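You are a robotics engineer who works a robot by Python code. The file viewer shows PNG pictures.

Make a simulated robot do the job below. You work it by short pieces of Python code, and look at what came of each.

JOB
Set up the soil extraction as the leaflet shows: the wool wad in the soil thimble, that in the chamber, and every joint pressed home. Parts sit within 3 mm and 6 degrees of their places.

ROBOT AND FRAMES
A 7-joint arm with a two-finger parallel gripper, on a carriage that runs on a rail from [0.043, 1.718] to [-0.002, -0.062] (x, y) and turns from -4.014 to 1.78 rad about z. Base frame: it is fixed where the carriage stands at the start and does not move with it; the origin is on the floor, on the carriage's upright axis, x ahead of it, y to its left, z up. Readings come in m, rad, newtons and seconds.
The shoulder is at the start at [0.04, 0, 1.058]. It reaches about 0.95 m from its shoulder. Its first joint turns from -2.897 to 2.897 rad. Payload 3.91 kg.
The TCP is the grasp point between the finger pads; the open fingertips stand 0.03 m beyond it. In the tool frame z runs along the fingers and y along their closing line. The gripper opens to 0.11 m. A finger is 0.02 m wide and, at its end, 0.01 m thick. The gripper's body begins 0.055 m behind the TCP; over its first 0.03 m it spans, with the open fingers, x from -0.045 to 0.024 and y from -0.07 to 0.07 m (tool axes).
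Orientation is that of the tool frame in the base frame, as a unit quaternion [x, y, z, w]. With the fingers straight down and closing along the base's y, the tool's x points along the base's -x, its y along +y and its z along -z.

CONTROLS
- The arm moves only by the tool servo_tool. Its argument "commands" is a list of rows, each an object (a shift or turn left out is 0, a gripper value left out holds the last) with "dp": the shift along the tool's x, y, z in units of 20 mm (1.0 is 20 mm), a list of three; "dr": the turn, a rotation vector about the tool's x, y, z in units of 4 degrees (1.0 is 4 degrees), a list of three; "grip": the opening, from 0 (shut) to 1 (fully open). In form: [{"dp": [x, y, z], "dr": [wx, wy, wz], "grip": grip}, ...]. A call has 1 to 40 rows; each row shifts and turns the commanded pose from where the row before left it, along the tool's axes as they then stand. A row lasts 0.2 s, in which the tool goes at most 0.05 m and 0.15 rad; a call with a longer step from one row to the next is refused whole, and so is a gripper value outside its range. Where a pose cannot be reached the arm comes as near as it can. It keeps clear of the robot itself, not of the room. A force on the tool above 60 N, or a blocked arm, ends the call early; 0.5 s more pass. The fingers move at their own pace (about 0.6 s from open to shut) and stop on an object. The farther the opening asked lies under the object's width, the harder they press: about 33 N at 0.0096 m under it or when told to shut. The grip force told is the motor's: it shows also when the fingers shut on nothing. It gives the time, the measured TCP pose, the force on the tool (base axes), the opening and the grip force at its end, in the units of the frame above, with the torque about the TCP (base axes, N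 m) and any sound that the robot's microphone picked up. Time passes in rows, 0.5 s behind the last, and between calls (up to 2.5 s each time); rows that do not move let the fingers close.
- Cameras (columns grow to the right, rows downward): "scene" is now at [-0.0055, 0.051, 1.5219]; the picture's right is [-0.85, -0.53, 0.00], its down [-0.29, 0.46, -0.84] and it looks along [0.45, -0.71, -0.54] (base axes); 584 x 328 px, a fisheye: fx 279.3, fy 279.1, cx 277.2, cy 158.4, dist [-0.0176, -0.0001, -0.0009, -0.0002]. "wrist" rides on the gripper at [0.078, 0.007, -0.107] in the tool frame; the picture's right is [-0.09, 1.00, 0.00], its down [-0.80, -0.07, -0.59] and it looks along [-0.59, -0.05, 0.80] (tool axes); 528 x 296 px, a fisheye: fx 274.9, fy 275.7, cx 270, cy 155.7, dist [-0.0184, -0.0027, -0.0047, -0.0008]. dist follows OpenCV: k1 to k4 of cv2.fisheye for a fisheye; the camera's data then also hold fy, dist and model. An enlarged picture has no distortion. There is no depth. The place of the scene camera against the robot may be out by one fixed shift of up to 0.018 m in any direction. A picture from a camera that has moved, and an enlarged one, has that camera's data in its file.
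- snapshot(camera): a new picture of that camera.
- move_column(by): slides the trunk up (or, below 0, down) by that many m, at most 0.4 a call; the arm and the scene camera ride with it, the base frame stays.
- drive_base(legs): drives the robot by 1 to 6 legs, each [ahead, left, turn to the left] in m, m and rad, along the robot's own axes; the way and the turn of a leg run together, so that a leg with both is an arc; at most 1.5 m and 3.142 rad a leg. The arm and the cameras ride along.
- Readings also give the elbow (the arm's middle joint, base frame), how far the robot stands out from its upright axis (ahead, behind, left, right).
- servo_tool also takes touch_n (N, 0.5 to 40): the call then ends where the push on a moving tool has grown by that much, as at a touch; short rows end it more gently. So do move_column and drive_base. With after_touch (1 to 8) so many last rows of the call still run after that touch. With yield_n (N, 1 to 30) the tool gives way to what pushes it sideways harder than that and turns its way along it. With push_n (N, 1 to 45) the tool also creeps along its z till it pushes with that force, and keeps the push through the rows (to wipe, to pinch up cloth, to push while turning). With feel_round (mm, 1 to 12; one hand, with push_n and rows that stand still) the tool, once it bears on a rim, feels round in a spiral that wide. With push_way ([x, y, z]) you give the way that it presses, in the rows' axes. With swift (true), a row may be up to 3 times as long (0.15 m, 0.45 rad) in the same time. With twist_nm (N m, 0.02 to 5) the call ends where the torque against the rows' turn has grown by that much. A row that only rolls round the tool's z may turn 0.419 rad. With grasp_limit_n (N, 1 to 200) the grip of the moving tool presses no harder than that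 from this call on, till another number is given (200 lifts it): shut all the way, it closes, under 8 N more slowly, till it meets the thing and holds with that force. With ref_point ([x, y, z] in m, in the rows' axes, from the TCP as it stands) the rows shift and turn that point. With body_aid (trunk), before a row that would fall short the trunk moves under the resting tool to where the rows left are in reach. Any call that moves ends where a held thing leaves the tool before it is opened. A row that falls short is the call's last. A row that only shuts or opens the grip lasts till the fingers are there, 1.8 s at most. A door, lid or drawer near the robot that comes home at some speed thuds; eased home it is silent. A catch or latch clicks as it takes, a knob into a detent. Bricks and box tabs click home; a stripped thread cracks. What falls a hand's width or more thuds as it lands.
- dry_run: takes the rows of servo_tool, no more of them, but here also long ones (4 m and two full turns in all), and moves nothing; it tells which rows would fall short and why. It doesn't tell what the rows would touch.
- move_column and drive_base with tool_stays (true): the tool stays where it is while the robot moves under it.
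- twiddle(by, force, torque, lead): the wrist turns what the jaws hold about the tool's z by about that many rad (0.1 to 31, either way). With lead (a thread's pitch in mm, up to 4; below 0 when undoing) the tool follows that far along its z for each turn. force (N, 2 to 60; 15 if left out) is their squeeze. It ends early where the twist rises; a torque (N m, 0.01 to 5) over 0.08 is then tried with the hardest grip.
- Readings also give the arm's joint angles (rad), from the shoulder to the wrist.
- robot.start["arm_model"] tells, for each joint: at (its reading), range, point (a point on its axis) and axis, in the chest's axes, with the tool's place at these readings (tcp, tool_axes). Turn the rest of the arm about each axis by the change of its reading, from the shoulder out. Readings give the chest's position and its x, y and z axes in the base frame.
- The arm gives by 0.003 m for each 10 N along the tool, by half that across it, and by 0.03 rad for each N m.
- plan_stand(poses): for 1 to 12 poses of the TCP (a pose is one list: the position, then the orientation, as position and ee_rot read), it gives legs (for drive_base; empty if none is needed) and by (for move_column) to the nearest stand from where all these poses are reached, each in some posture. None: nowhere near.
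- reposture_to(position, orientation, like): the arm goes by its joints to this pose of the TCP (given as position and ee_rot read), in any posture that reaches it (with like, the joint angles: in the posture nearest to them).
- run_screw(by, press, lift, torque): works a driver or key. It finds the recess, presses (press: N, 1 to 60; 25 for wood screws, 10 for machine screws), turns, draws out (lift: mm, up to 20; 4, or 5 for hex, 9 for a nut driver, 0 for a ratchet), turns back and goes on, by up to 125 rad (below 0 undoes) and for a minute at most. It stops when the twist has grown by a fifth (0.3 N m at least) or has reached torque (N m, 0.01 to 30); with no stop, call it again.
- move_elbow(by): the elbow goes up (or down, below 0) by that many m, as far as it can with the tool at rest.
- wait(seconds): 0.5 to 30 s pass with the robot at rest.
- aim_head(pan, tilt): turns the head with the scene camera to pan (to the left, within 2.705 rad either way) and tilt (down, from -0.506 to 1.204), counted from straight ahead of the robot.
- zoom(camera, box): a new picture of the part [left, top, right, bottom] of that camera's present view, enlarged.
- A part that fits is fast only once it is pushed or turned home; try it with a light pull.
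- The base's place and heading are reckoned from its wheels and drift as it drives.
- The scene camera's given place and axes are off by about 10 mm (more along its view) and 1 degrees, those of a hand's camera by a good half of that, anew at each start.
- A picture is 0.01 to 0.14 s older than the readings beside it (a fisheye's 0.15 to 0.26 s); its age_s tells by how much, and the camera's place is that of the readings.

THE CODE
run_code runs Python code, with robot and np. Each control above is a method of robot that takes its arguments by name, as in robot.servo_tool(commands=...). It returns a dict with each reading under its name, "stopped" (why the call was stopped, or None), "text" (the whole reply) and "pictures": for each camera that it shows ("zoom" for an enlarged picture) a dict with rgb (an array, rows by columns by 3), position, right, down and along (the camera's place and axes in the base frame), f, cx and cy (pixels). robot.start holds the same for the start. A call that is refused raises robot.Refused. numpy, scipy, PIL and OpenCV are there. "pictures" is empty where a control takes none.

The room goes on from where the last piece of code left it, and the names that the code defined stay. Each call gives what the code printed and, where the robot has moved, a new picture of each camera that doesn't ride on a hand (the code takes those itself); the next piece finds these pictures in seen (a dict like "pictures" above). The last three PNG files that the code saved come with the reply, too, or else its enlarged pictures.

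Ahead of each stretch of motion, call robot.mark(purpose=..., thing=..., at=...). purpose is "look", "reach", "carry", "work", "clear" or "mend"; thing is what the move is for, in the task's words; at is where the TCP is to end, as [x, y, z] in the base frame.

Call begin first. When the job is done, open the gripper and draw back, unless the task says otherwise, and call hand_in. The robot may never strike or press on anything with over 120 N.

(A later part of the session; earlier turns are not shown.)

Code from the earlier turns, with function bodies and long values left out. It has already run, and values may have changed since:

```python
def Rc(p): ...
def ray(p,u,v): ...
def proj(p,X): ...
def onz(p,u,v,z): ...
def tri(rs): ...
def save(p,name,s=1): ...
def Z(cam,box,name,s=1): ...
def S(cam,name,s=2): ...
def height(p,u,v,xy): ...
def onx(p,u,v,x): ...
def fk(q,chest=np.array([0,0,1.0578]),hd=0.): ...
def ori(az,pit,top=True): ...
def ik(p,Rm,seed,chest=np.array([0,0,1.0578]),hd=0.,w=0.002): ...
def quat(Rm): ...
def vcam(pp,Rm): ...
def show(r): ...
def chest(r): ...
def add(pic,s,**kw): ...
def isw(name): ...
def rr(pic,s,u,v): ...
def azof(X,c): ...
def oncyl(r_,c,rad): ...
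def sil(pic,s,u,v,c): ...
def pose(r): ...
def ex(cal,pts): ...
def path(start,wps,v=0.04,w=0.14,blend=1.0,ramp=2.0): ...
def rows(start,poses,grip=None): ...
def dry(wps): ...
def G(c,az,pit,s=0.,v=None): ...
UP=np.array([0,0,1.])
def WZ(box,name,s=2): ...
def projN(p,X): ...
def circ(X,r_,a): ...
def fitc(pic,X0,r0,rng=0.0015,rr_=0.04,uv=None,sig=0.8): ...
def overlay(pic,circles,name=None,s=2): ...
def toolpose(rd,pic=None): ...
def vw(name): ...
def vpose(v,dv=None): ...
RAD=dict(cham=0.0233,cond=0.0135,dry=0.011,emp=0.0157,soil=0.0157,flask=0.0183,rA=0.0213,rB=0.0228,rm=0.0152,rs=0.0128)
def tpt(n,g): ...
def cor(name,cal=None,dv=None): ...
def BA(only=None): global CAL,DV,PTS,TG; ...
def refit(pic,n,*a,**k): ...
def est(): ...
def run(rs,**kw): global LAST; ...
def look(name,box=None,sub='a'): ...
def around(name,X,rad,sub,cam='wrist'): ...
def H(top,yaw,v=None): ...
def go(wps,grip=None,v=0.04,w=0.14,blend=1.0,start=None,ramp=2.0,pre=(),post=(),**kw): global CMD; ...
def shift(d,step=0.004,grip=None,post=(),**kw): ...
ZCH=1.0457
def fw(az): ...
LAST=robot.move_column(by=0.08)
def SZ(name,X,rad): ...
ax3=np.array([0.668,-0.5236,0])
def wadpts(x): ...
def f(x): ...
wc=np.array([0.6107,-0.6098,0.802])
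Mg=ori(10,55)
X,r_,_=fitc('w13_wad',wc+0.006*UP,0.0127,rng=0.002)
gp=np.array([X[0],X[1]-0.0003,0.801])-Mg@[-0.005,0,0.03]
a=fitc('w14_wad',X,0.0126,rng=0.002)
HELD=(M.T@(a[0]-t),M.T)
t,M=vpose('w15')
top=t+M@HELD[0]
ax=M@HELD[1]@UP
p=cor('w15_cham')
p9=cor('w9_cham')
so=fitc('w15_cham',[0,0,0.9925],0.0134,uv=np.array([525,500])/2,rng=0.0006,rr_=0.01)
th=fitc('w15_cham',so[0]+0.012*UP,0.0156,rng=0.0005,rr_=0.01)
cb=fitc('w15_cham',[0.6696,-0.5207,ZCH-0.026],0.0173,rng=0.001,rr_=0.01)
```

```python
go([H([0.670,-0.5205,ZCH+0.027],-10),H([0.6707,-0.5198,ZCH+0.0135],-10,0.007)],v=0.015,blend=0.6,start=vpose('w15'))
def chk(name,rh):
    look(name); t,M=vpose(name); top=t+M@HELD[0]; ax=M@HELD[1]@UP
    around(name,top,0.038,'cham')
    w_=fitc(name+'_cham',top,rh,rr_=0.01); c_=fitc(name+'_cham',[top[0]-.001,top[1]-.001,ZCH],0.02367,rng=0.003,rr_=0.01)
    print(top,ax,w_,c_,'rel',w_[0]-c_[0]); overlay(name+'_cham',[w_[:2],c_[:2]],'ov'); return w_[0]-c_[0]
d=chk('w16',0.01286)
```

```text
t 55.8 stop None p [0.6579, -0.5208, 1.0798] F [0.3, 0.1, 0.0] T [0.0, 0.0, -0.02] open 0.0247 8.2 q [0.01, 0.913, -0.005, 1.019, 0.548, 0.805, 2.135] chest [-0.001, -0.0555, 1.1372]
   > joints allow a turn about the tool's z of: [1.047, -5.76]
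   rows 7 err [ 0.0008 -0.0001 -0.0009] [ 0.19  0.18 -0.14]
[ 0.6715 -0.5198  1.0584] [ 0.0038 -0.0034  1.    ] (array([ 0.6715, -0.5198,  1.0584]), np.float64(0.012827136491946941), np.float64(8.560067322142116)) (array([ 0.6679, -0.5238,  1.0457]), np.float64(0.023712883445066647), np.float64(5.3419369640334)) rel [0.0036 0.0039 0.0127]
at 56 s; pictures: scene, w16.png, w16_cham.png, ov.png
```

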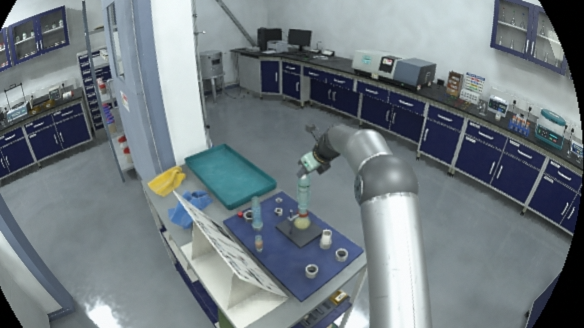

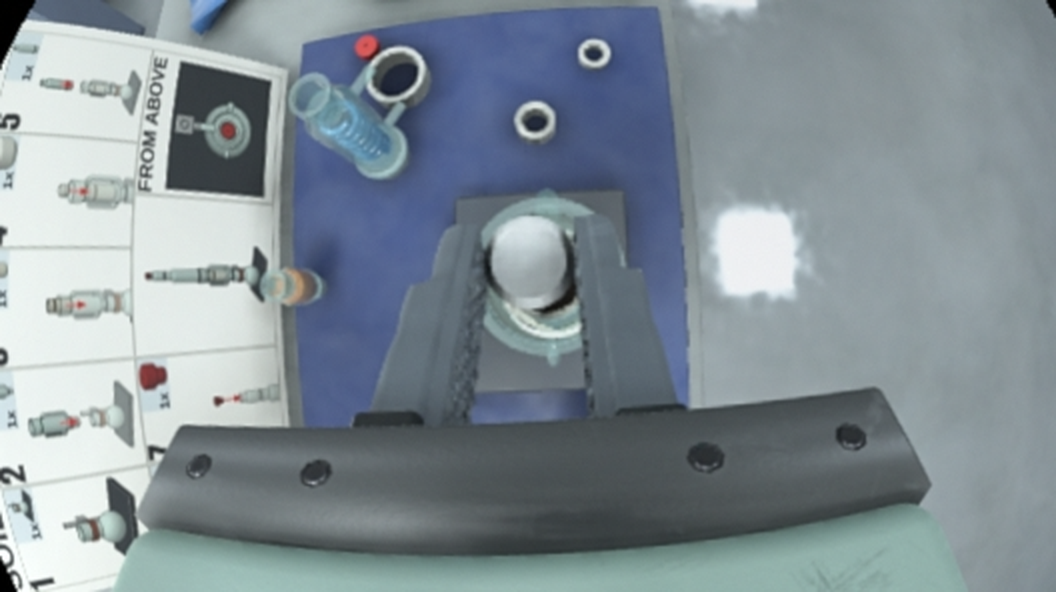

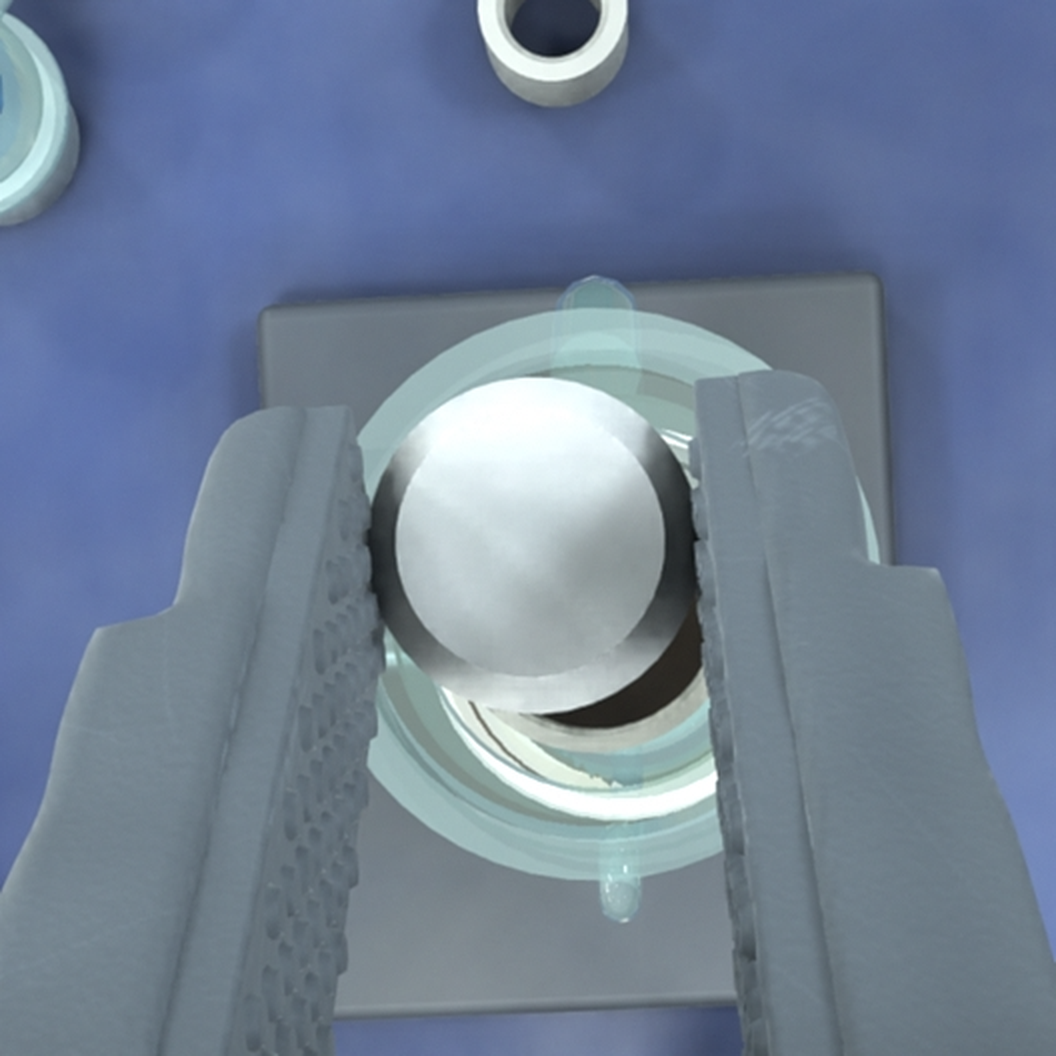

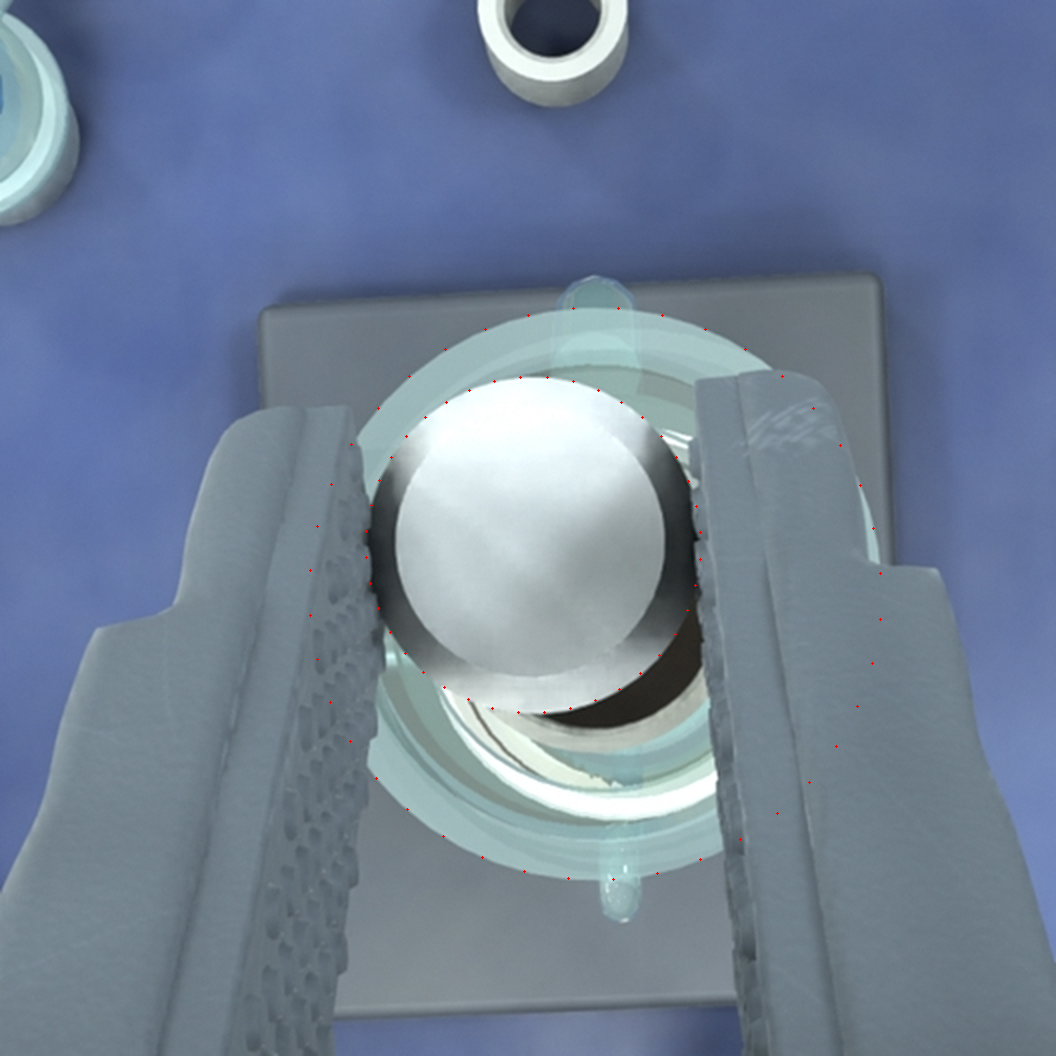

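```python
shift([0.0011-d[0],0.0012-d[1],-0.0012],step=0.002,post=[{}])
d=chk('w17',0.01286)
```

```text
t 56.7 stop None p [0.6551, -0.5236, 1.0809] F [0.6, 0.4, 0.5] T [0.01, -0.01, 0.01] open 0.0247 8.9 q [0.017, 0.916, -0.005, 1.014, 0.548, 0.81, 2.128] chest [-0.0011, -0.0555, 1.1372]
   > joints allow a turn about the tool's z of: [1.047, -5.76]
   moved [-0.0028 -0.0035  0.0003] [-0.11  0.03  0.02]
   top [ 0.6687 -0.5234  1.0586] ax [ 0.0037 -0.0014  1.    ]
[ 0.6687 -0.5237  1.0584] [ 0.0041 -0.0017  1.    ] (array([ 0.6687, -0.5238,  1.0584]), np.float64(0.0128193439746099), np.float64(9.095734847223664)) (array([ 0.6667, -0.5239,  1.0457]), np.float64(0.023797232509634583), np.float64(4.866090892599535)) rel [0.002  0.0001 0.0127]
at 57 s; pictures: scene, w17.png, w17_cham.png, ov.png
```

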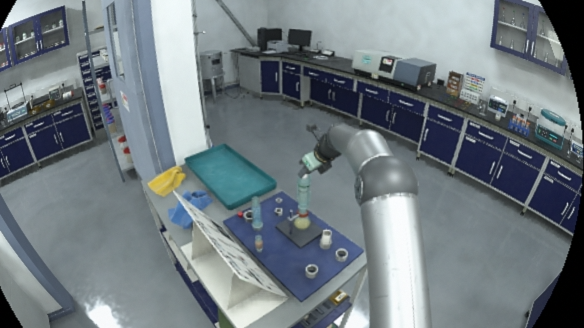

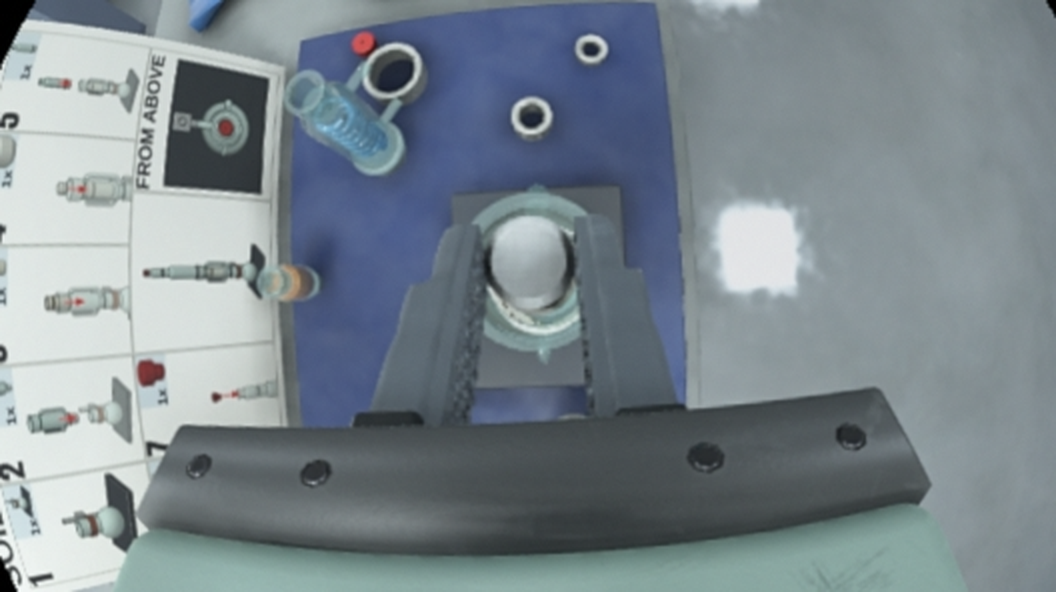

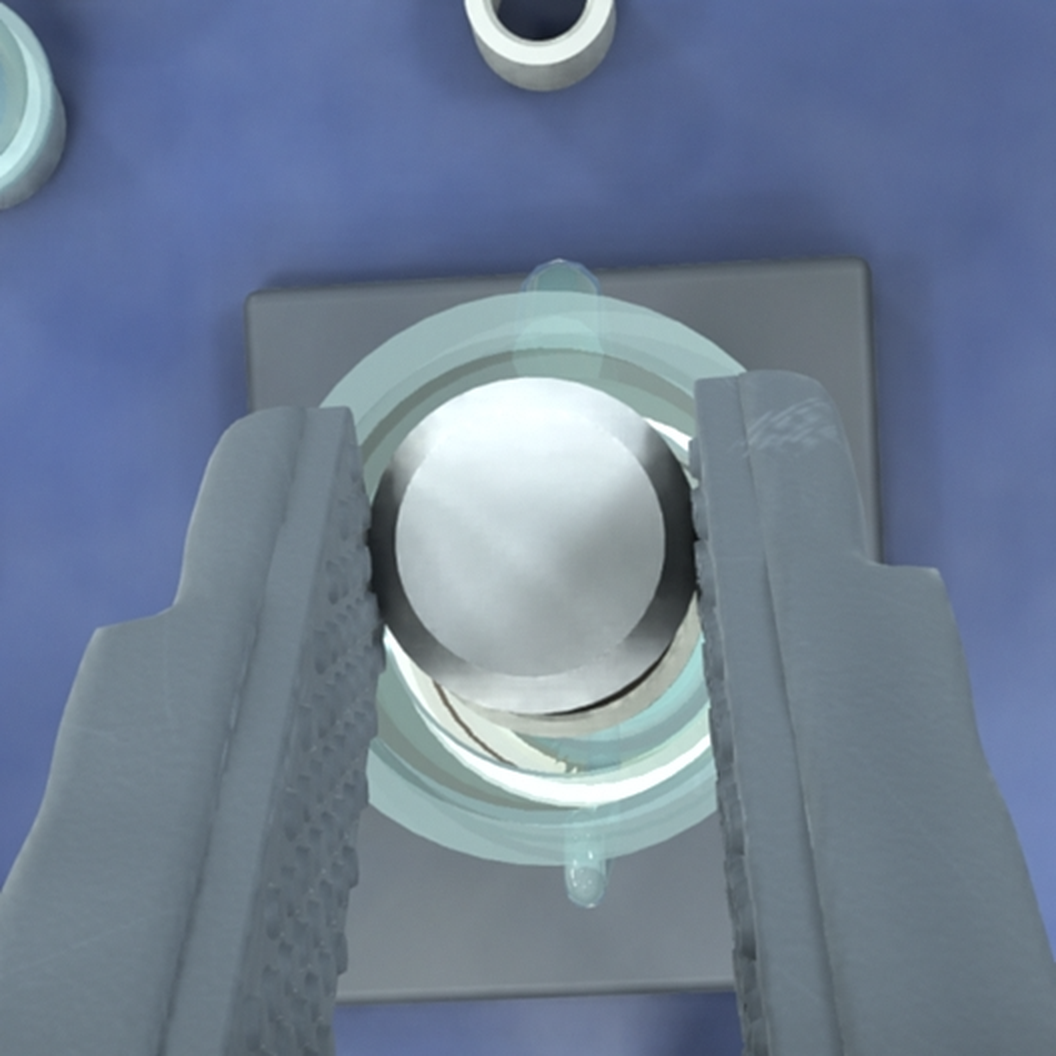

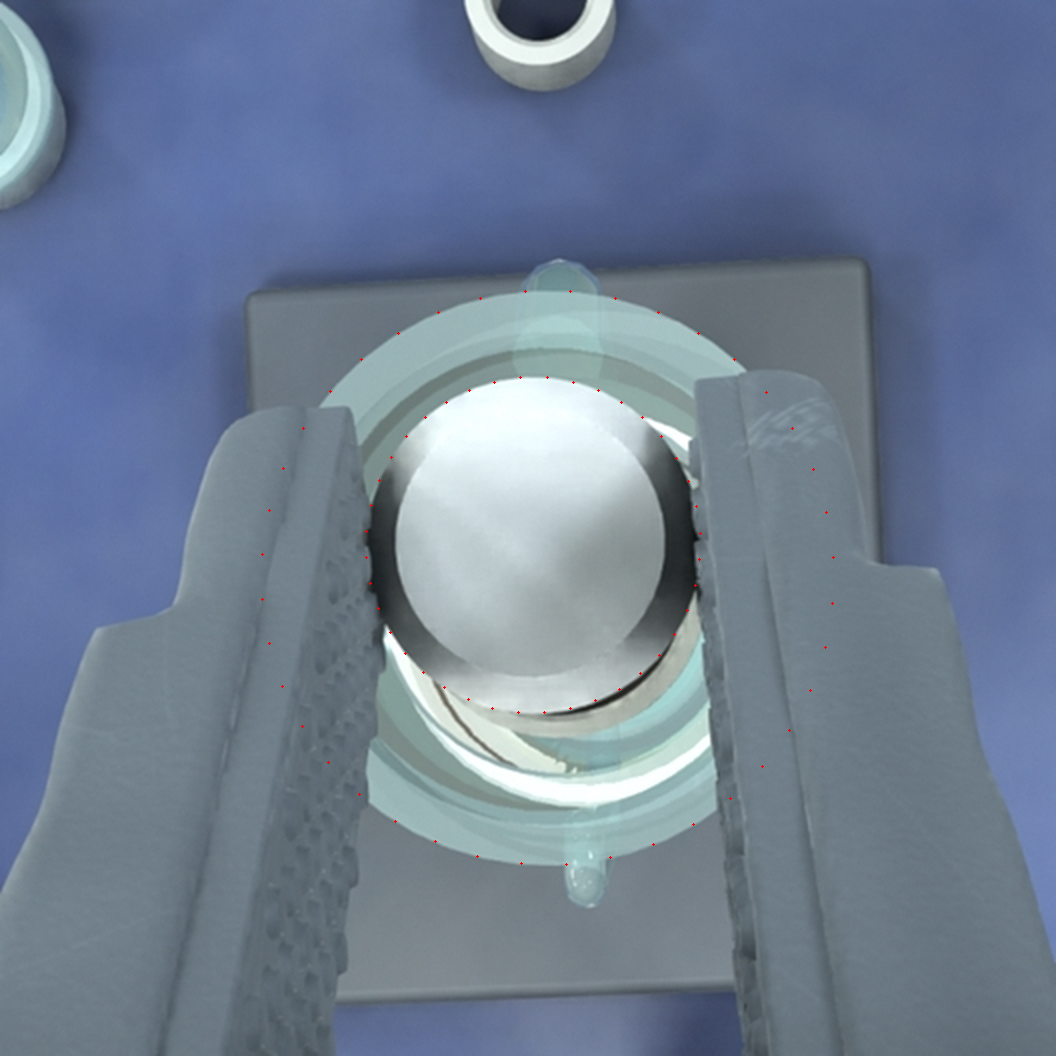

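```python
shift([-0.0007,0.0008,-0.0012],step=0.002,post=[{}])
d=chk('w18',0.01286)
t,M=vpose('w18'); top=t+M@HELD[0]; cc=top-d
overlay('w18_cham',[([cc[0]+0.0011,cc[1]+0.0012,1.0045],0.0156),([cc[0]+0.0011,cc[1]+0.0012,1.0045],0.0135)],'ov');
```

```text
t 57.4 stop None p [0.6545, -0.5229, 1.0773] F [0.1, 0.2, -0.2] T [0.01, 0.04, -0.02] open 0.0247 8.5 q [0.017, 0.913, -0.003, 1.025, 0.55, 0.803, 2.124] chest [-0.0011, -0.0555, 1.1372]
   > joints allow a turn about the tool's z of: [1.047, -5.76]
   moved [-0.0006  0.0011 -0.0027] [0.07 0.   0.03]
   top [ 0.6681 -0.5223  1.0559] ax [ 0.0037 -0.0027  1.    ]
[ 0.6682 -0.5227  1.0559] [ 0.0041 -0.0032  1.    ] (array([ 0.6683, -0.5227,  1.0559]), np.float64(0.012821834173284124), np.float64(7.557084076946179)) (array([ 0.6672, -0.5243,  1.0457]), np.float64(0.02360142992453268), np.float64(4.913636028067003)) rel [0.0011 0.0016 0.0102]
at 57 s; pictures: scene, w18.png, w18_cham.png, ov.png
```

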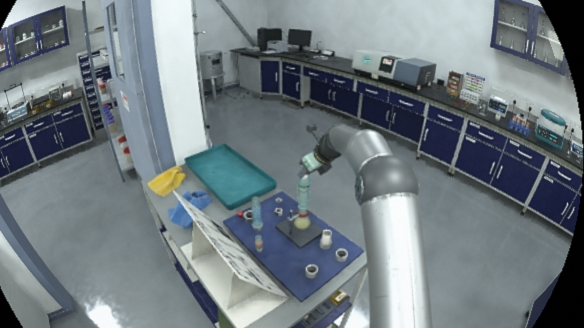

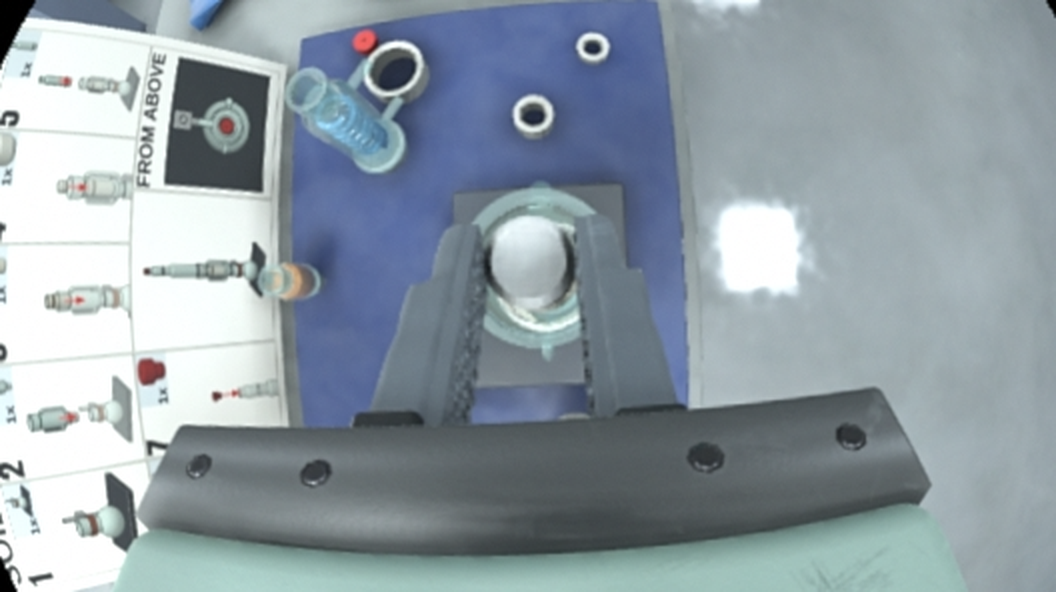

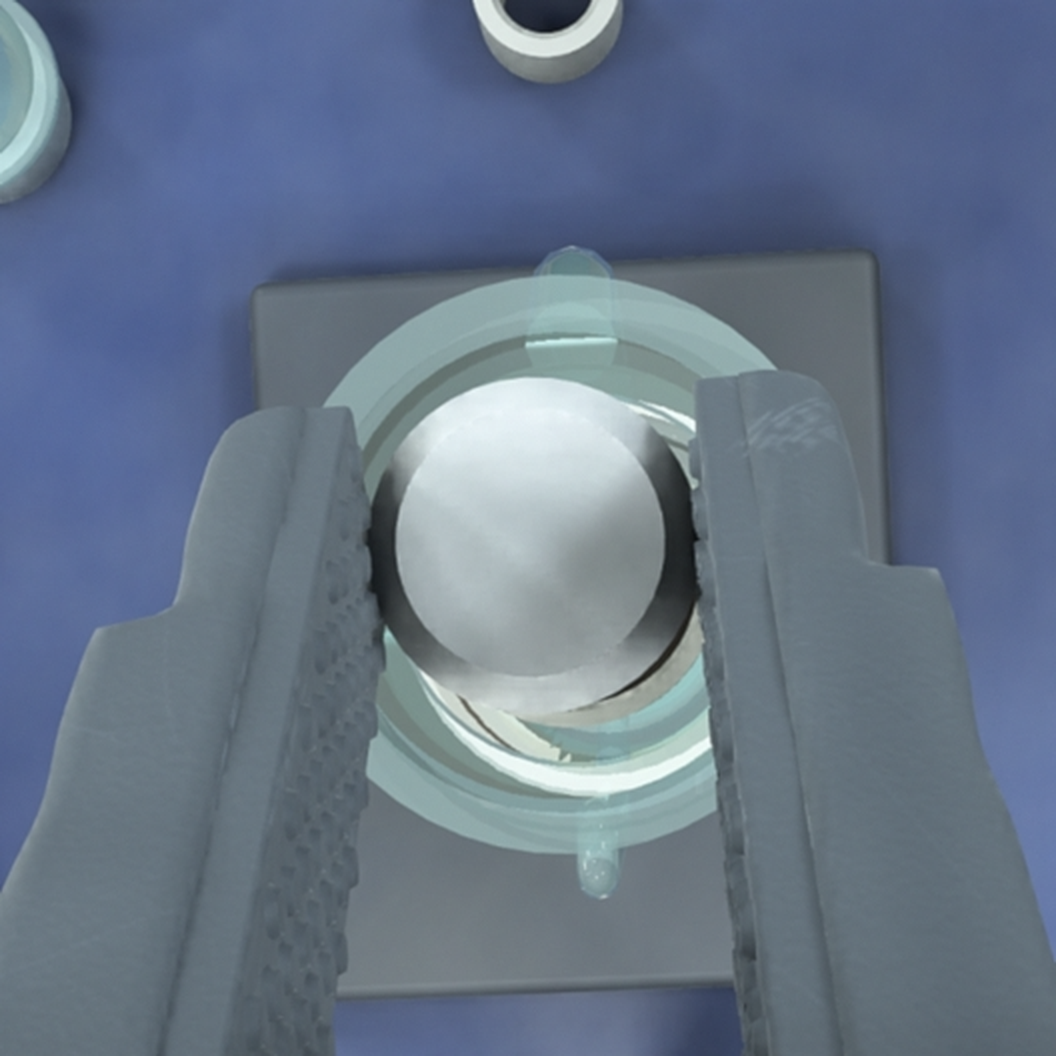

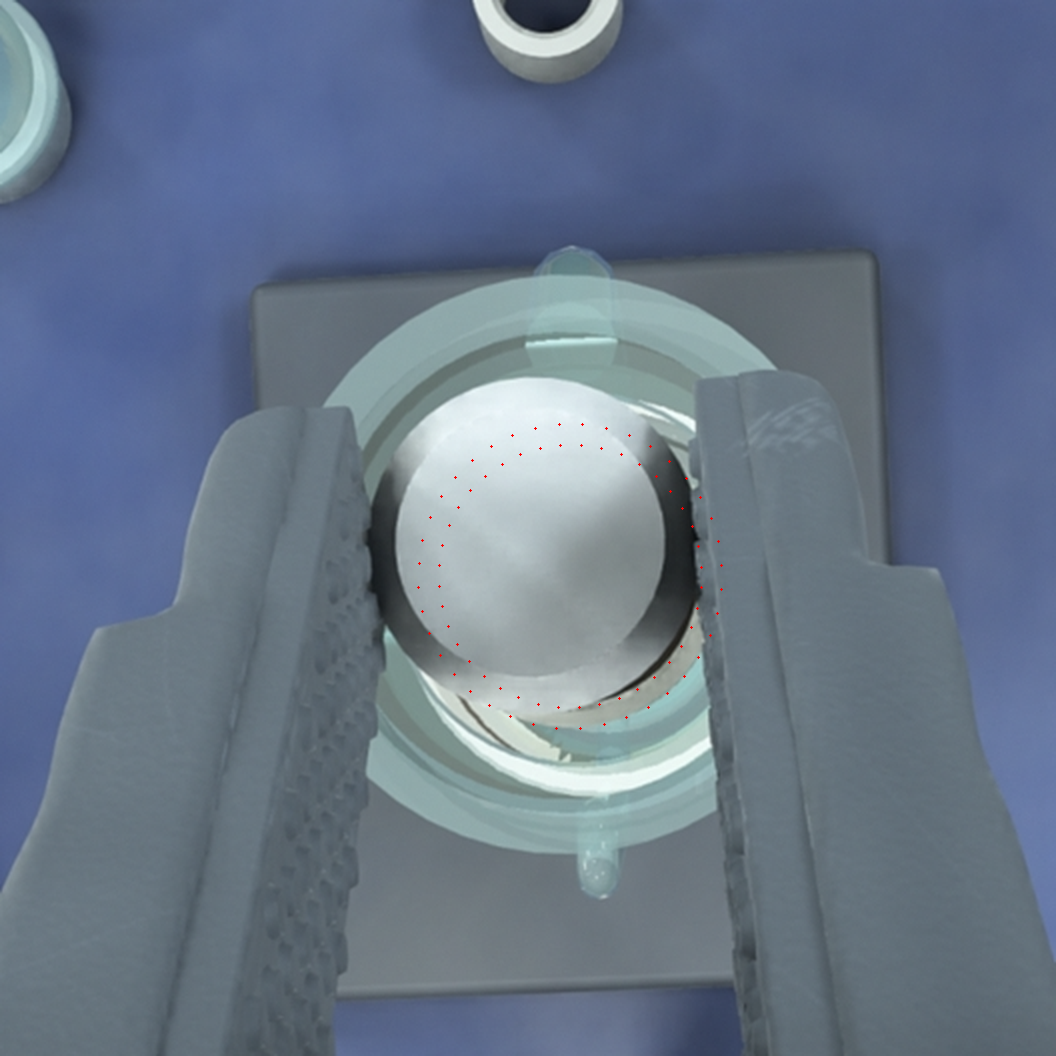

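```python
robot.mark(purpose='clear',thing='wool wad',at=LAST['position'])
run([{'grip':0.038/0.11},{}]); HELD=None
look('w19'); around('w19',ax3+1.02*UP,0.032,'cham')
c_=fitc('w19_cham',[0.6672,-0.524,ZCH],0.0236,rng=0.002,rr_=0.01); print(c_)
SZ('s19',ax3+0.99*UP,0.07)
```

```text
t 58.2 stop None p [0.6543, -0.5232, 1.0778] F [0.3, -0.5, 1.3] T [-0.05, -0.01, 0.0] open 0.0378 0.4 q [0.017, 0.913, -0.003, 1.025, 0.55, 0.801, 2.124] chest [-0.0011, -0.0555, 1.1372]
   > mean force: [0.24, -0.64, 0.73]
   > joints allow a turn about the tool's z of: [1.047, -5.76]
(array([ 0.6678, -0.524 ,  1.0457]), np.float64(0.02360247956592417), np.float64(6.032343714711192))
at 58 s; pictures: scene, w19.png, w19_cham.png, s19_a.png
```

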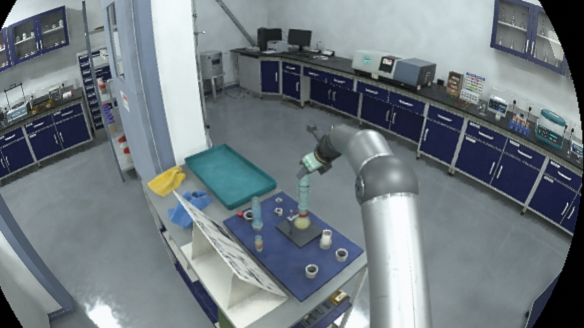

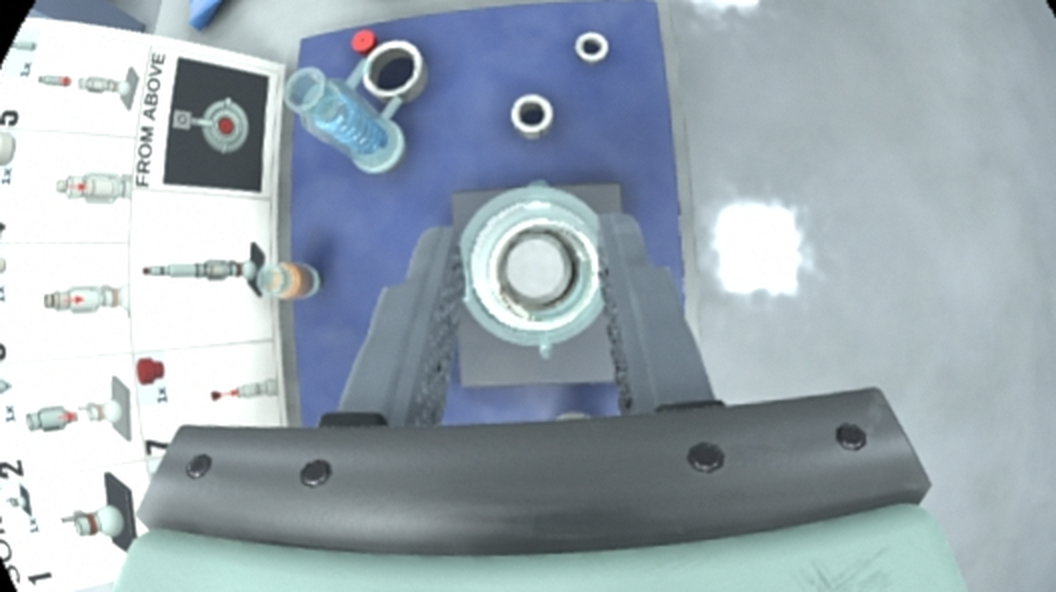

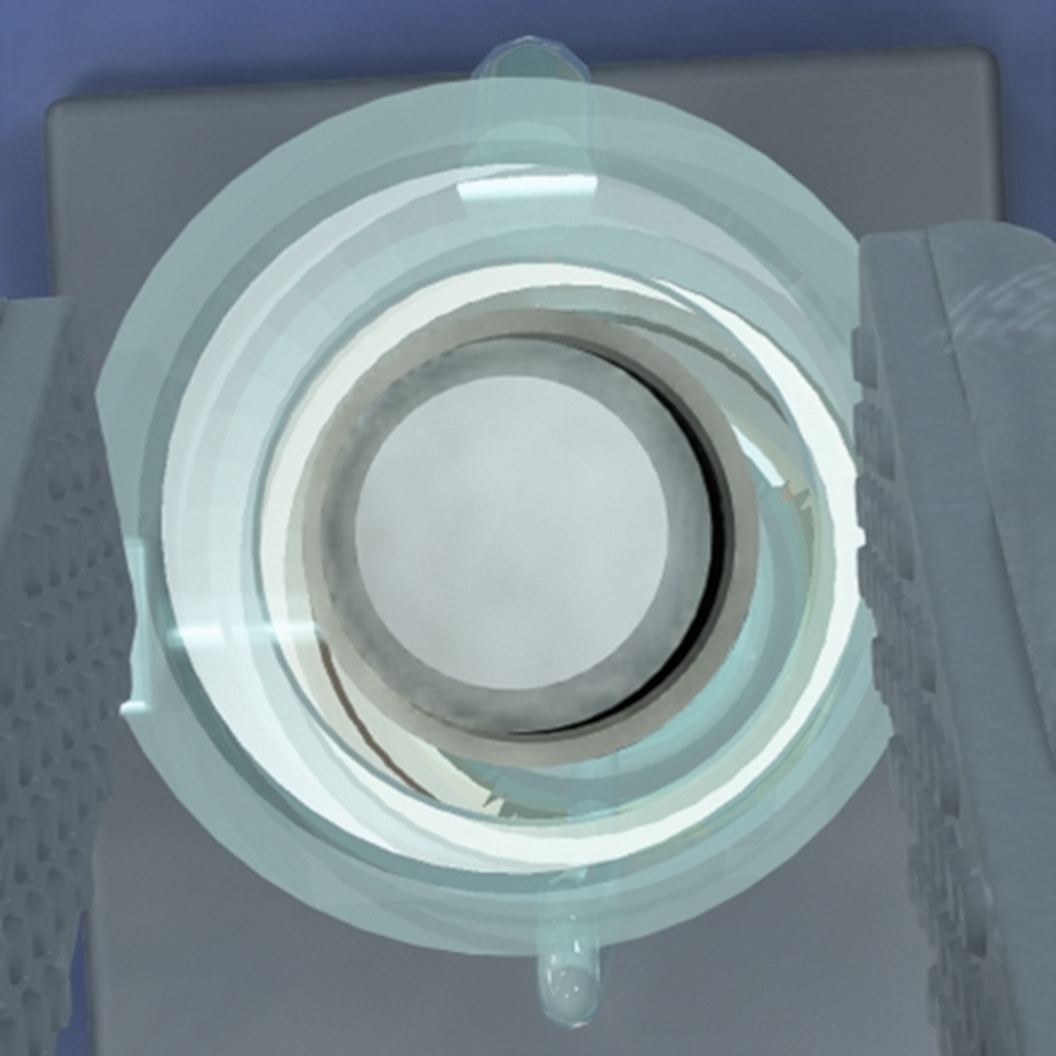

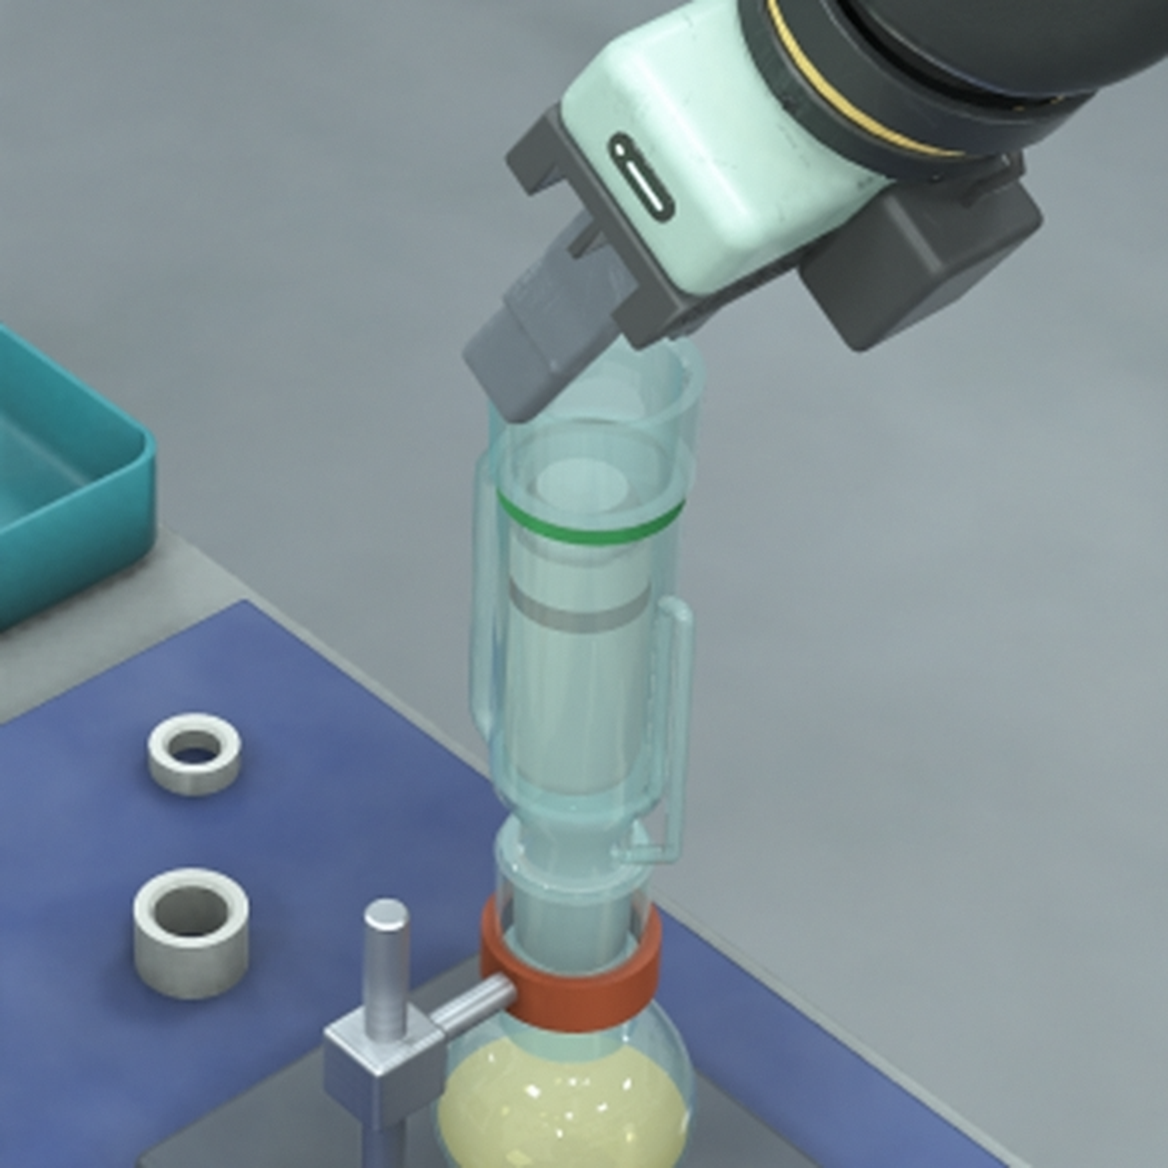

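```python
for z_ in (1.008,1.012,1.016): print(z_,fitc('w19_cham',[0,0,z_],0.0099,uv=np.array([512,532])/2,rng=0.0005,rr_=0.03),fitc('w19_cham',[0,0,z_-0.005],0.0127,uv=np.array([516,535])/2,rng=0.0005,rr_=0.02))
print('thimble',fitc('w19_cham',[0,0,1.0045],0.0156,uv=np.array([530,538])/2,rng=0.0005,rr_=0.02))
ch,hd=chest(LAST); sh=fk(np.array(LAST['joint angles']),ch,hd)[2][1]; print('shoulder',sh)
def reach(c,az,pit,s): 
    p,M=G(c,az,pit,s); return np.linalg.norm(p-0.205*M[:,2]-sh)
cc=PTS['cond']
for pit in (20,30,40,50):
    print(pit,'pick',[(az,round(reach(cc-0.012*UP,az,pit,0.012),3)) for az in(-80,-70,-60,-50,-30,0,10,20,30)])
    print(pit,'place',[(az,round(reach(ax3+1.165*UP,az,pit,0.012),3)) for az in(-60,-20,0,10,20,30,35,40)])
```

```text
1.008 (array([ 0.6691, -0.5219,  1.008 ]), np.float64(0.010392158148818421), np.float64(7.565623592958549)) (array([ 0.6691, -0.5219,  1.003 ]), np.float64(0.01334997056226616), np.float64(7.771696035964004))
1.012 (array([ 0.6689, -0.5221,  1.012 ]), np.float64(0.010183509969612174), np.float64(7.565635448441577)) (array([ 0.6689, -0.5221,  1.007 ]), np.float64(0.013088410451266446), np.float64(7.771690366860274))
1.016 (array([ 0.6687, -0.5223,  1.016 ]), np.float64(0.009975232715302908), np.float64(7.565634764626371)) (array([ 0.6687, -0.5223,  1.011 ]), np.float64(0.012826996391682177), np.float64(7.771727668821679))
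thimble (array([ 0.6689, -0.5229,  1.0045]), np.float64(0.015525325445390977), np.float64(5.452738550427387))
shoulder [ 0.0296 -0.0811  1.1372]
20 pick [(-80, np.float64(0.742)), (-70, np.float64(0.71)), (-60, np.float64(0.682)), (-50, np.float64(0.659)), (-30, np.float64(0.632)), (0, np.float64(0.65)), (10, np.float64(0.671)), (20, np.float64(0.697)), (30, np.float64(0.727))]
20 place [(-60, np.float64(0.607)), (-20, np.float64(0.591)), (0, np.float64(0.628)), (10, np.float64(0.656)), (20, np.float64(0.687)), (30, np.float64(0.721)), (35, np.float64(0.739)), (40, np.float64(0.756))]
30 pick [(-80, np.float64(0.742)), (-70, np.float64(0.713)), (-60, np.float64(0.687)), (-50, np.float64(0.666)), (-30, np.float64(0.641)), (0, np.float64(0.658)), (10, np.float64(0.676)), (20, np.float64(0.7)), (30, np.float64(0.728))]
30 place [(-60, np.float64(0.627)), (-20, np.float64(0.612)), (0, np.float64(0.646)), (10, np.float64(0.671)), (20, np.float64(0.699)), (30, np.float64(0.73)), (35, np.float64(0.746)), (40, np.float64(0.762))]
40 pick [(-80, np.float64(0.746)), (-70, np.float64(0.721)), (-60, np.float64(0.698)), (-50, np.float64(0.68)), (-30, np.float64(0.659)), (0, np.float64(0.673)), (10, np.float64(0.689)), (20, np.float64(0.71)), (30, np.float64(0.734))]
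40 place [(-60, np.float64(0.652)), (-20, np.float64(0.64)), (0, np.float64(0.668)), (10, np.float64(0.69)), (20, np.float64(0.714)), (30, np.float64(0.741)), (35, np.float64(0.755)), (40, np.float64(0.769))]
50 pick [(-80, np.float64(0.755)), (-70, np.float64(0.734)), (-60, np.float64(0.715)), (-50, np.float64(0.7)), (-30, np.float64(0.683)), (0, np.float64(0.694)), (10, np.float64(0.708)), (20, np.float64(0.725)), (30, np.float64(0.745))]
50 place [(-60, np.float64(0.682)), (-20, np.float64(0.671)), (0, np.float64(0.695)), (10, np.float64(0.712)), (20, np.float64(0.732)), (30, np.float64(0.754)), (35, np.float64(0.765)), (40, np.float64(0.777))]
at 58 s; pictures: none, as the robot has not moved
```

```python
t,M=est()
for pit in (25,30,35,40):
    g=cc-0.013*UP; top=ax3+1.165*UP
    lead=[(t+[0,0.02,0.025],ori(-5,50)),G([0.745,-0.42,1.06],-15,pit+5,0.012)]
    print('in place',pit)
    dry(lead+[G(g+0.04*UP,-48,pit,0.03),G(g,-48,pit,0.012),G(g+0.006*UP,10,pit,0.012),G(g,-45,pit,0.012),G(g+0.15*UP,-15,pit,0.012),G(top+0.05*UP,25,pit,0.012),G(top,25,pit,0.012)])
    print('moved',pit); g2=np.array([0.60,-0.38,g[2]])
    dry(lead+[G(g+0.04*UP,-20,pit,0.03),G(g,-20,pit,0.012),G(g2,62,pit,0.012),G(g2,-22,pit,0.012),G(g2+0.25*UP,0,pit,0.012),G(top+0.05*UP,24,pit,0.012),G(top,24,pit,0.012)])
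```

```text
in place 25
every row is in reach
moved 25
every row is in reach
in place 30
every row is in reach
moved 30
every row is in reach
in place 35
would fall short: row 4 (row 4: joint 7 at its end (1 is at the shoulder); short by 0.043 m and 0.017 rad; another posture of the arm reaches the last pose; with body_aid the robot looks for a place from which the rows are in reach)
moved 35
every row is in reach
in place 40
would fall short: row 3, 4 (row 3: joint 7 at its end (1 is at the shoulder); short by 0.005 m and 0.035 rad; another posture of the arm reaches the last pose; with body_aid the robot looks for a place from which the rows are in reach)
moved 40
every row is in reach
at 58 s; pictures: scene
```

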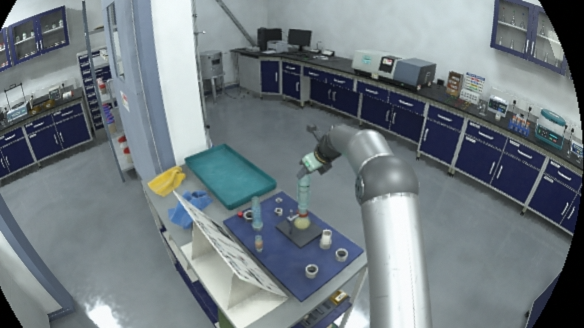

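```python
PIT=27
g=cc-0.013*UP
t,M=est()
wps=[(t+[0,0.015,0.022],ori(-4,50),0.025),G([0.70,-0.41,1.03],-28,PIT+3,0.012),G(g-0.04*fw(-47)+0.025*UP,-47,PIT,0.012,0.03)]
def boxpts(x0,x1,y0,y1,z0,z1): return np.array([[x,y,z] for x in np.linspace(x0,x1,4) for y in np.linspace(y0,y1,9) for z in np.linspace(z0,z1,5)])
def handpts(op): return np.concatenate([boxpts(-.01,.01,op/2,op/2+.016,-.055,.03),boxpts(-.01,.01,-op/2-.016,-op/2,-.055,.03),boxpts(-.025,.025,-.058,.058,-.105,-.055),boxpts(-.046,-.02,-.02,.02,-.105,-.06),boxpts(.06,.105,-.012,.026,-.14,-.095)])
def clear(poses,op=0.06,ztop=ZCH,others=()):
    q=np.array(LAST['joint angles']); ch,hd=chest(LAST); hp=handpts(op)
    for p_,M_ in poses:
        q,e=ik(p_,M_,q,ch,hd,w=0.01); j=fk(q,ch,hd)[2]
        arm=np.concatenate([np.linspace(j[3],j[5],15),np.linspace(j[5],p_-0.125*M_[:,2],5)])
        pts=np.r_[p_+hp@M_.T,arm]; rad=np.r_[np.zeros(len(hp)),np.full(len(arm),0.048)]
        def cyl(c,r_,zt): return (np.hypot(np.maximum(np.linalg.norm(pts[:,:2]-c[:2],axis=1)-r_,0),np.maximum(pts[:,2]-zt,0))-rad).min()
        o=np.array([0.47,-0.283,0.783]); e1=np.array([1.,0,0]); e2=np.array([0,.5,.866]); dd=pts-o
        lf=(np.linalg.norm(dd-np.clip(dd@e1,0,.42)[:,None]*e1-np.clip(dd@e2,0,.305)[:,None]*e2,axis=1)-rad).min()
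        print(np.round(q,2),round(e,3),'stack %.3f rod %.3f leaf %.3f'%(cyl(ax3,0.025,ztop),cyl(PTS['rod'],0.012,0.925),lf),*['%s %.3f'%(n,cyl(PTS[n],r_,PTS[n][2])) for n,r_ in others])
ps=path((t,M),wps,w=0.11); ps2=path(ps[-1],[G(g,-47,PIT,.012)]); ps3=path(ps2[-1],[G(g+0.005*UP,a_,PIT,.012) for a_ in(-30,-10,9)],w=0.11)
clear(ps+ps2+ps3,others=(('cond',0.0136),('dry',0.014)))
print(robot.dry_run(commands=rows((t,M),ps+ps2+ps3))['text'])
```

```text
[0.02 0.89 0.01 1.06 0.57 0.77 2.12] 0.0 stack 0.006 rod 0.127 leaf 0.299 cond 0.167 dry 0.226
[0.02 0.83 0.04 1.17 0.61 0.65 2.11] 0.0 stack 0.016 rod 0.136 leaf 0.295 cond 0.168 dry 0.228
[0.02 0.78 0.09 1.3  0.68 0.47 2.08] 0.0 stack 0.014 rod 0.134 leaf 0.280 cond 0.155 dry 0.217
[0.04 0.76 0.18 1.42 0.75 0.27 2.04] 0.0 stack 0.003 rod 0.124 leaf 0.258 cond 0.135 dry 0.200
[0.11 0.77 0.35 1.51 0.76 0.04 2.03] 0.0 stack 0.001 rod 0.113 leaf 0.229 cond 0.116 dry 0.183
[ 0.17  0.81  0.51  1.58  0.68 -0.19  2.1 ] 0.0 stack 0.020 rod 0.102 leaf 0.201 cond 0.100 dry 0.169
[ 0.16  0.85  0.57  1.63  0.63 -0.39  2.18] 0.0 stack 0.039 rod 0.090 leaf 0.171 cond 0.085 dry 0.155
[ 0.09  0.9   0.56  1.61  0.68 -0.53  2.21] 0.0 stack 0.056 rod 0.076 leaf 0.139 cond 0.065 dry 0.142
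[ 0.01  0.96  0.54  1.56  0.76 -0.64  2.21] 0.0 stack 0.072 rod 0.065 leaf 0.104 cond 0.044 dry 0.122
[-0.07  1.03  0.52  1.48  0.85 -0.74  2.19] 0.0 stack 0.088 rod 0.065 leaf 0.071 cond 0.027 dry 0.100
[-0.13  1.09  0.52  1.4   0.91 -0.82  2.18] 0.0 stack 0.101 rod 0.072 leaf 0.046 cond 0.024 dry 0.084
[-0.14  1.11  0.52  1.37  0.92 -0.84  2.17] 0.0 stack 0.105 rod 0.075 leaf 0.038 cond 0.025 dry 0.079
[-0.15  1.14  0.51  1.33  0.93 -0.82  2.16] 0.0 stack 0.103 rod 0.075 leaf 0.041 cond 0.019 dry 0.073
[-0.15  1.2   0.5   1.23  0.93 -0.78  2.12] 0.0 stack 0.102 rod 0.075 leaf 0.048 cond 0.016 dry 0.061
[-0.16  1.23  0.5   1.18  0.94 -0.76  2.09] 0.0 stack 0.102 rod 0.074 leaf 0.051 cond 0.016 dry 0.057
[-0.15  1.22  0.5   1.19  0.91 -0.74  2.11] 0.0 stack 0.102 rod 0.072 leaf 0.055 cond 0.016 dry 0.058
[-0.12  1.21  0.5   1.23  0.82 -0.68  2.14] 0.0 stack 0.097 rod 0.065 leaf 0.065 cond 0.016 dry 0.060
[-0.06  1.19  0.53  1.27  0.68 -0.6   2.17] 0.0 stack 0.090 rod 0.057 leaf 0.080 cond 0.016 dry 0.062
[-0.    1.2   0.57  1.29  0.54 -0.52  2.2 ] 0.0 stack 0.084 rod 0.049 leaf 0.097 cond 0.016 dry 0.062
[ 0.06  1.21  0.63  1.3   0.39 -0.43  2.21] 0.0 stack 0.079 rod 0.043 leaf 0.106 cond 0.016 dry 0.062
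[ 0.13  1.25  0.71  1.29  0.25 -0.34  2.2 ] 0.0 stack 0.071 rod 0.038 leaf 0.114 cond 0.016 dry 0.062
[ 0.2   1.29  0.8   1.27  0.12 -0.24  2.16] 0.0 stack 0.061 rod 0.034 leaf 0.119 cond 0.016 dry 0.064
[ 0.26  1.35  0.89  1.23  0.03 -0.12  2.11] 0.0 stack 0.050 rod 0.033 leaf 0.125 cond 0.016 dry 0.067
[ 0.3   1.4   0.97  1.17 -0.04  0.02  2.03] 0.0 stack 0.038 rod 0.033 leaf 0.126 cond 0.016 dry 0.071
[ 0.31  1.44  1.03  1.12 -0.08  0.14  1.97] 0.0 stack 0.030 rod 0.028 leaf 0.125 cond 0.016 dry 0.075
[ 0.31  1.46  1.05  1.1  -0.09  0.18  1.95] 0.0 stack 0.028 rod 0.026 leaf 0.125 cond 0.016 dry 0.076
every row is in reach
at 58 s; pictures: scene
```

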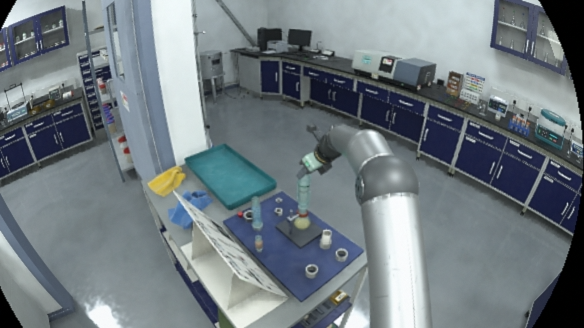

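```python
t,M=est()
wps=[(t+[0,0.012,0.035],ori(-3,52),0.025),G([0.705,-0.44,1.095],-20,PIT+8,0.012),G(g-0.015*fw(-45)+0.042*UP,-45,PIT,0.012,0.03)]
ps=path((t,M),wps,w=0.11); clear(ps,others=(('cond',0.0136),))
print(robot.dry_run(commands=rows((t,M),ps))['text'])
```

```text
[ 0.02  0.9  -0.    1.04  0.56  0.79  2.13] 0.0 stack 0.007 rod 0.128 leaf 0.301 cond 0.169
[0.01 0.85 0.01 1.09 0.57 0.75 2.14] 0.0 stack 0.023 rod 0.143 leaf 0.303 cond 0.177
[0.   0.8  0.02 1.18 0.61 0.65 2.15] 0.0 stack 0.034 rod 0.154 leaf 0.299 cond 0.176
[-0.01  0.76  0.06  1.29  0.67  0.48  2.14] 0.0 stack 0.035 rod 0.155 leaf 0.285 cond 0.165
[-0.01  0.73  0.12  1.38  0.73  0.31  2.12] 0.0 stack 0.033 rod 0.156 leaf 0.268 cond 0.153
[0.01 0.73 0.23 1.45 0.77 0.12 2.11] 0.0 stack 0.033 rod 0.152 leaf 0.245 cond 0.143
[ 0.01  0.75  0.31  1.49  0.77 -0.06  2.14] 0.0 stack 0.034 rod 0.142 leaf 0.222 cond 0.127
[-0.03  0.8   0.31  1.49  0.8  -0.19  2.17] 0.0 stack 0.043 rod 0.123 leaf 0.196 cond 0.103
[-0.1   0.85  0.29  1.47  0.85 -0.32  2.2 ] 0.0 stack 0.057 rod 0.105 leaf 0.169 cond 0.079
[-0.16  0.91  0.28  1.44  0.9  -0.43  2.21] 0.0 stack 0.072 rod 0.091 leaf 0.134 cond 0.056
[-0.22  0.98  0.27  1.38  0.97 -0.54  2.22] 0.0 stack 0.087 rod 0.083 leaf 0.100 cond 0.034
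[-0.26  1.04  0.26  1.32  1.02 -0.61  2.21] 0.0 stack 0.098 rod 0.083 leaf 0.075 cond 0.022
[-0.27  1.06  0.26  1.3   1.04 -0.64  2.21] 0.0 stack 0.102 rod 0.084 leaf 0.067 cond 0.020
every row is in reach
at 58 s; pictures: scene
```

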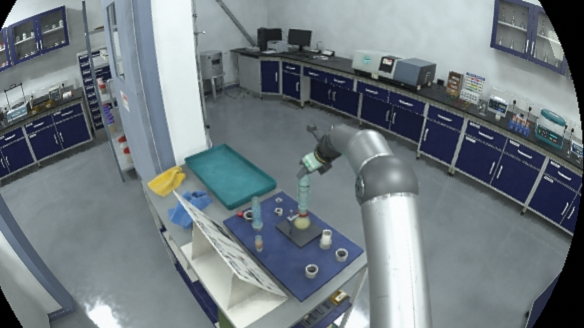

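```python
robot.mark(purpose='reach',thing='condenser',at=G(g,-45,PIT,.012)[0].tolist())
go(wps,w=0.11,grip=lambda i,n:0.06 if i==3 else None,post=[{}])
look('w20'); around('w20',cc-0.02*UP,0.05,'cond'); a=fitc('w20_cond',cc,0.0136,rng=0.004,rr_=0.02); print(a,cc,LAST['elbow'])
```

```text
t 61.4 stop None p [0.7673, -0.3781, 0.979] F [0.4, 1.0, -0.5] T [0.0, -0.02, 0.02] open 0.0594 0.0 q [-0.25, 1.072, 0.302, 1.293, 1.023, -0.656, 2.199] chest [-0.0011, -0.0556, 1.137]
   > joints allow a turn about the tool's z of: [1.92, -6.283]
   rows 14 err [0.0003 0.0006 0.001 ] [ 0.04 -0.33 -0.14]
(array([ 0.7854, -0.3973,  0.9428]), np.float64(0.013627753080896577), np.float64(7.359243791128295)) [ 0.786  -0.3972  0.9428] [0.3528, -0.2242, 1.2883]
at 61 s; pictures: scene, w20.png, w20_cond.png
```

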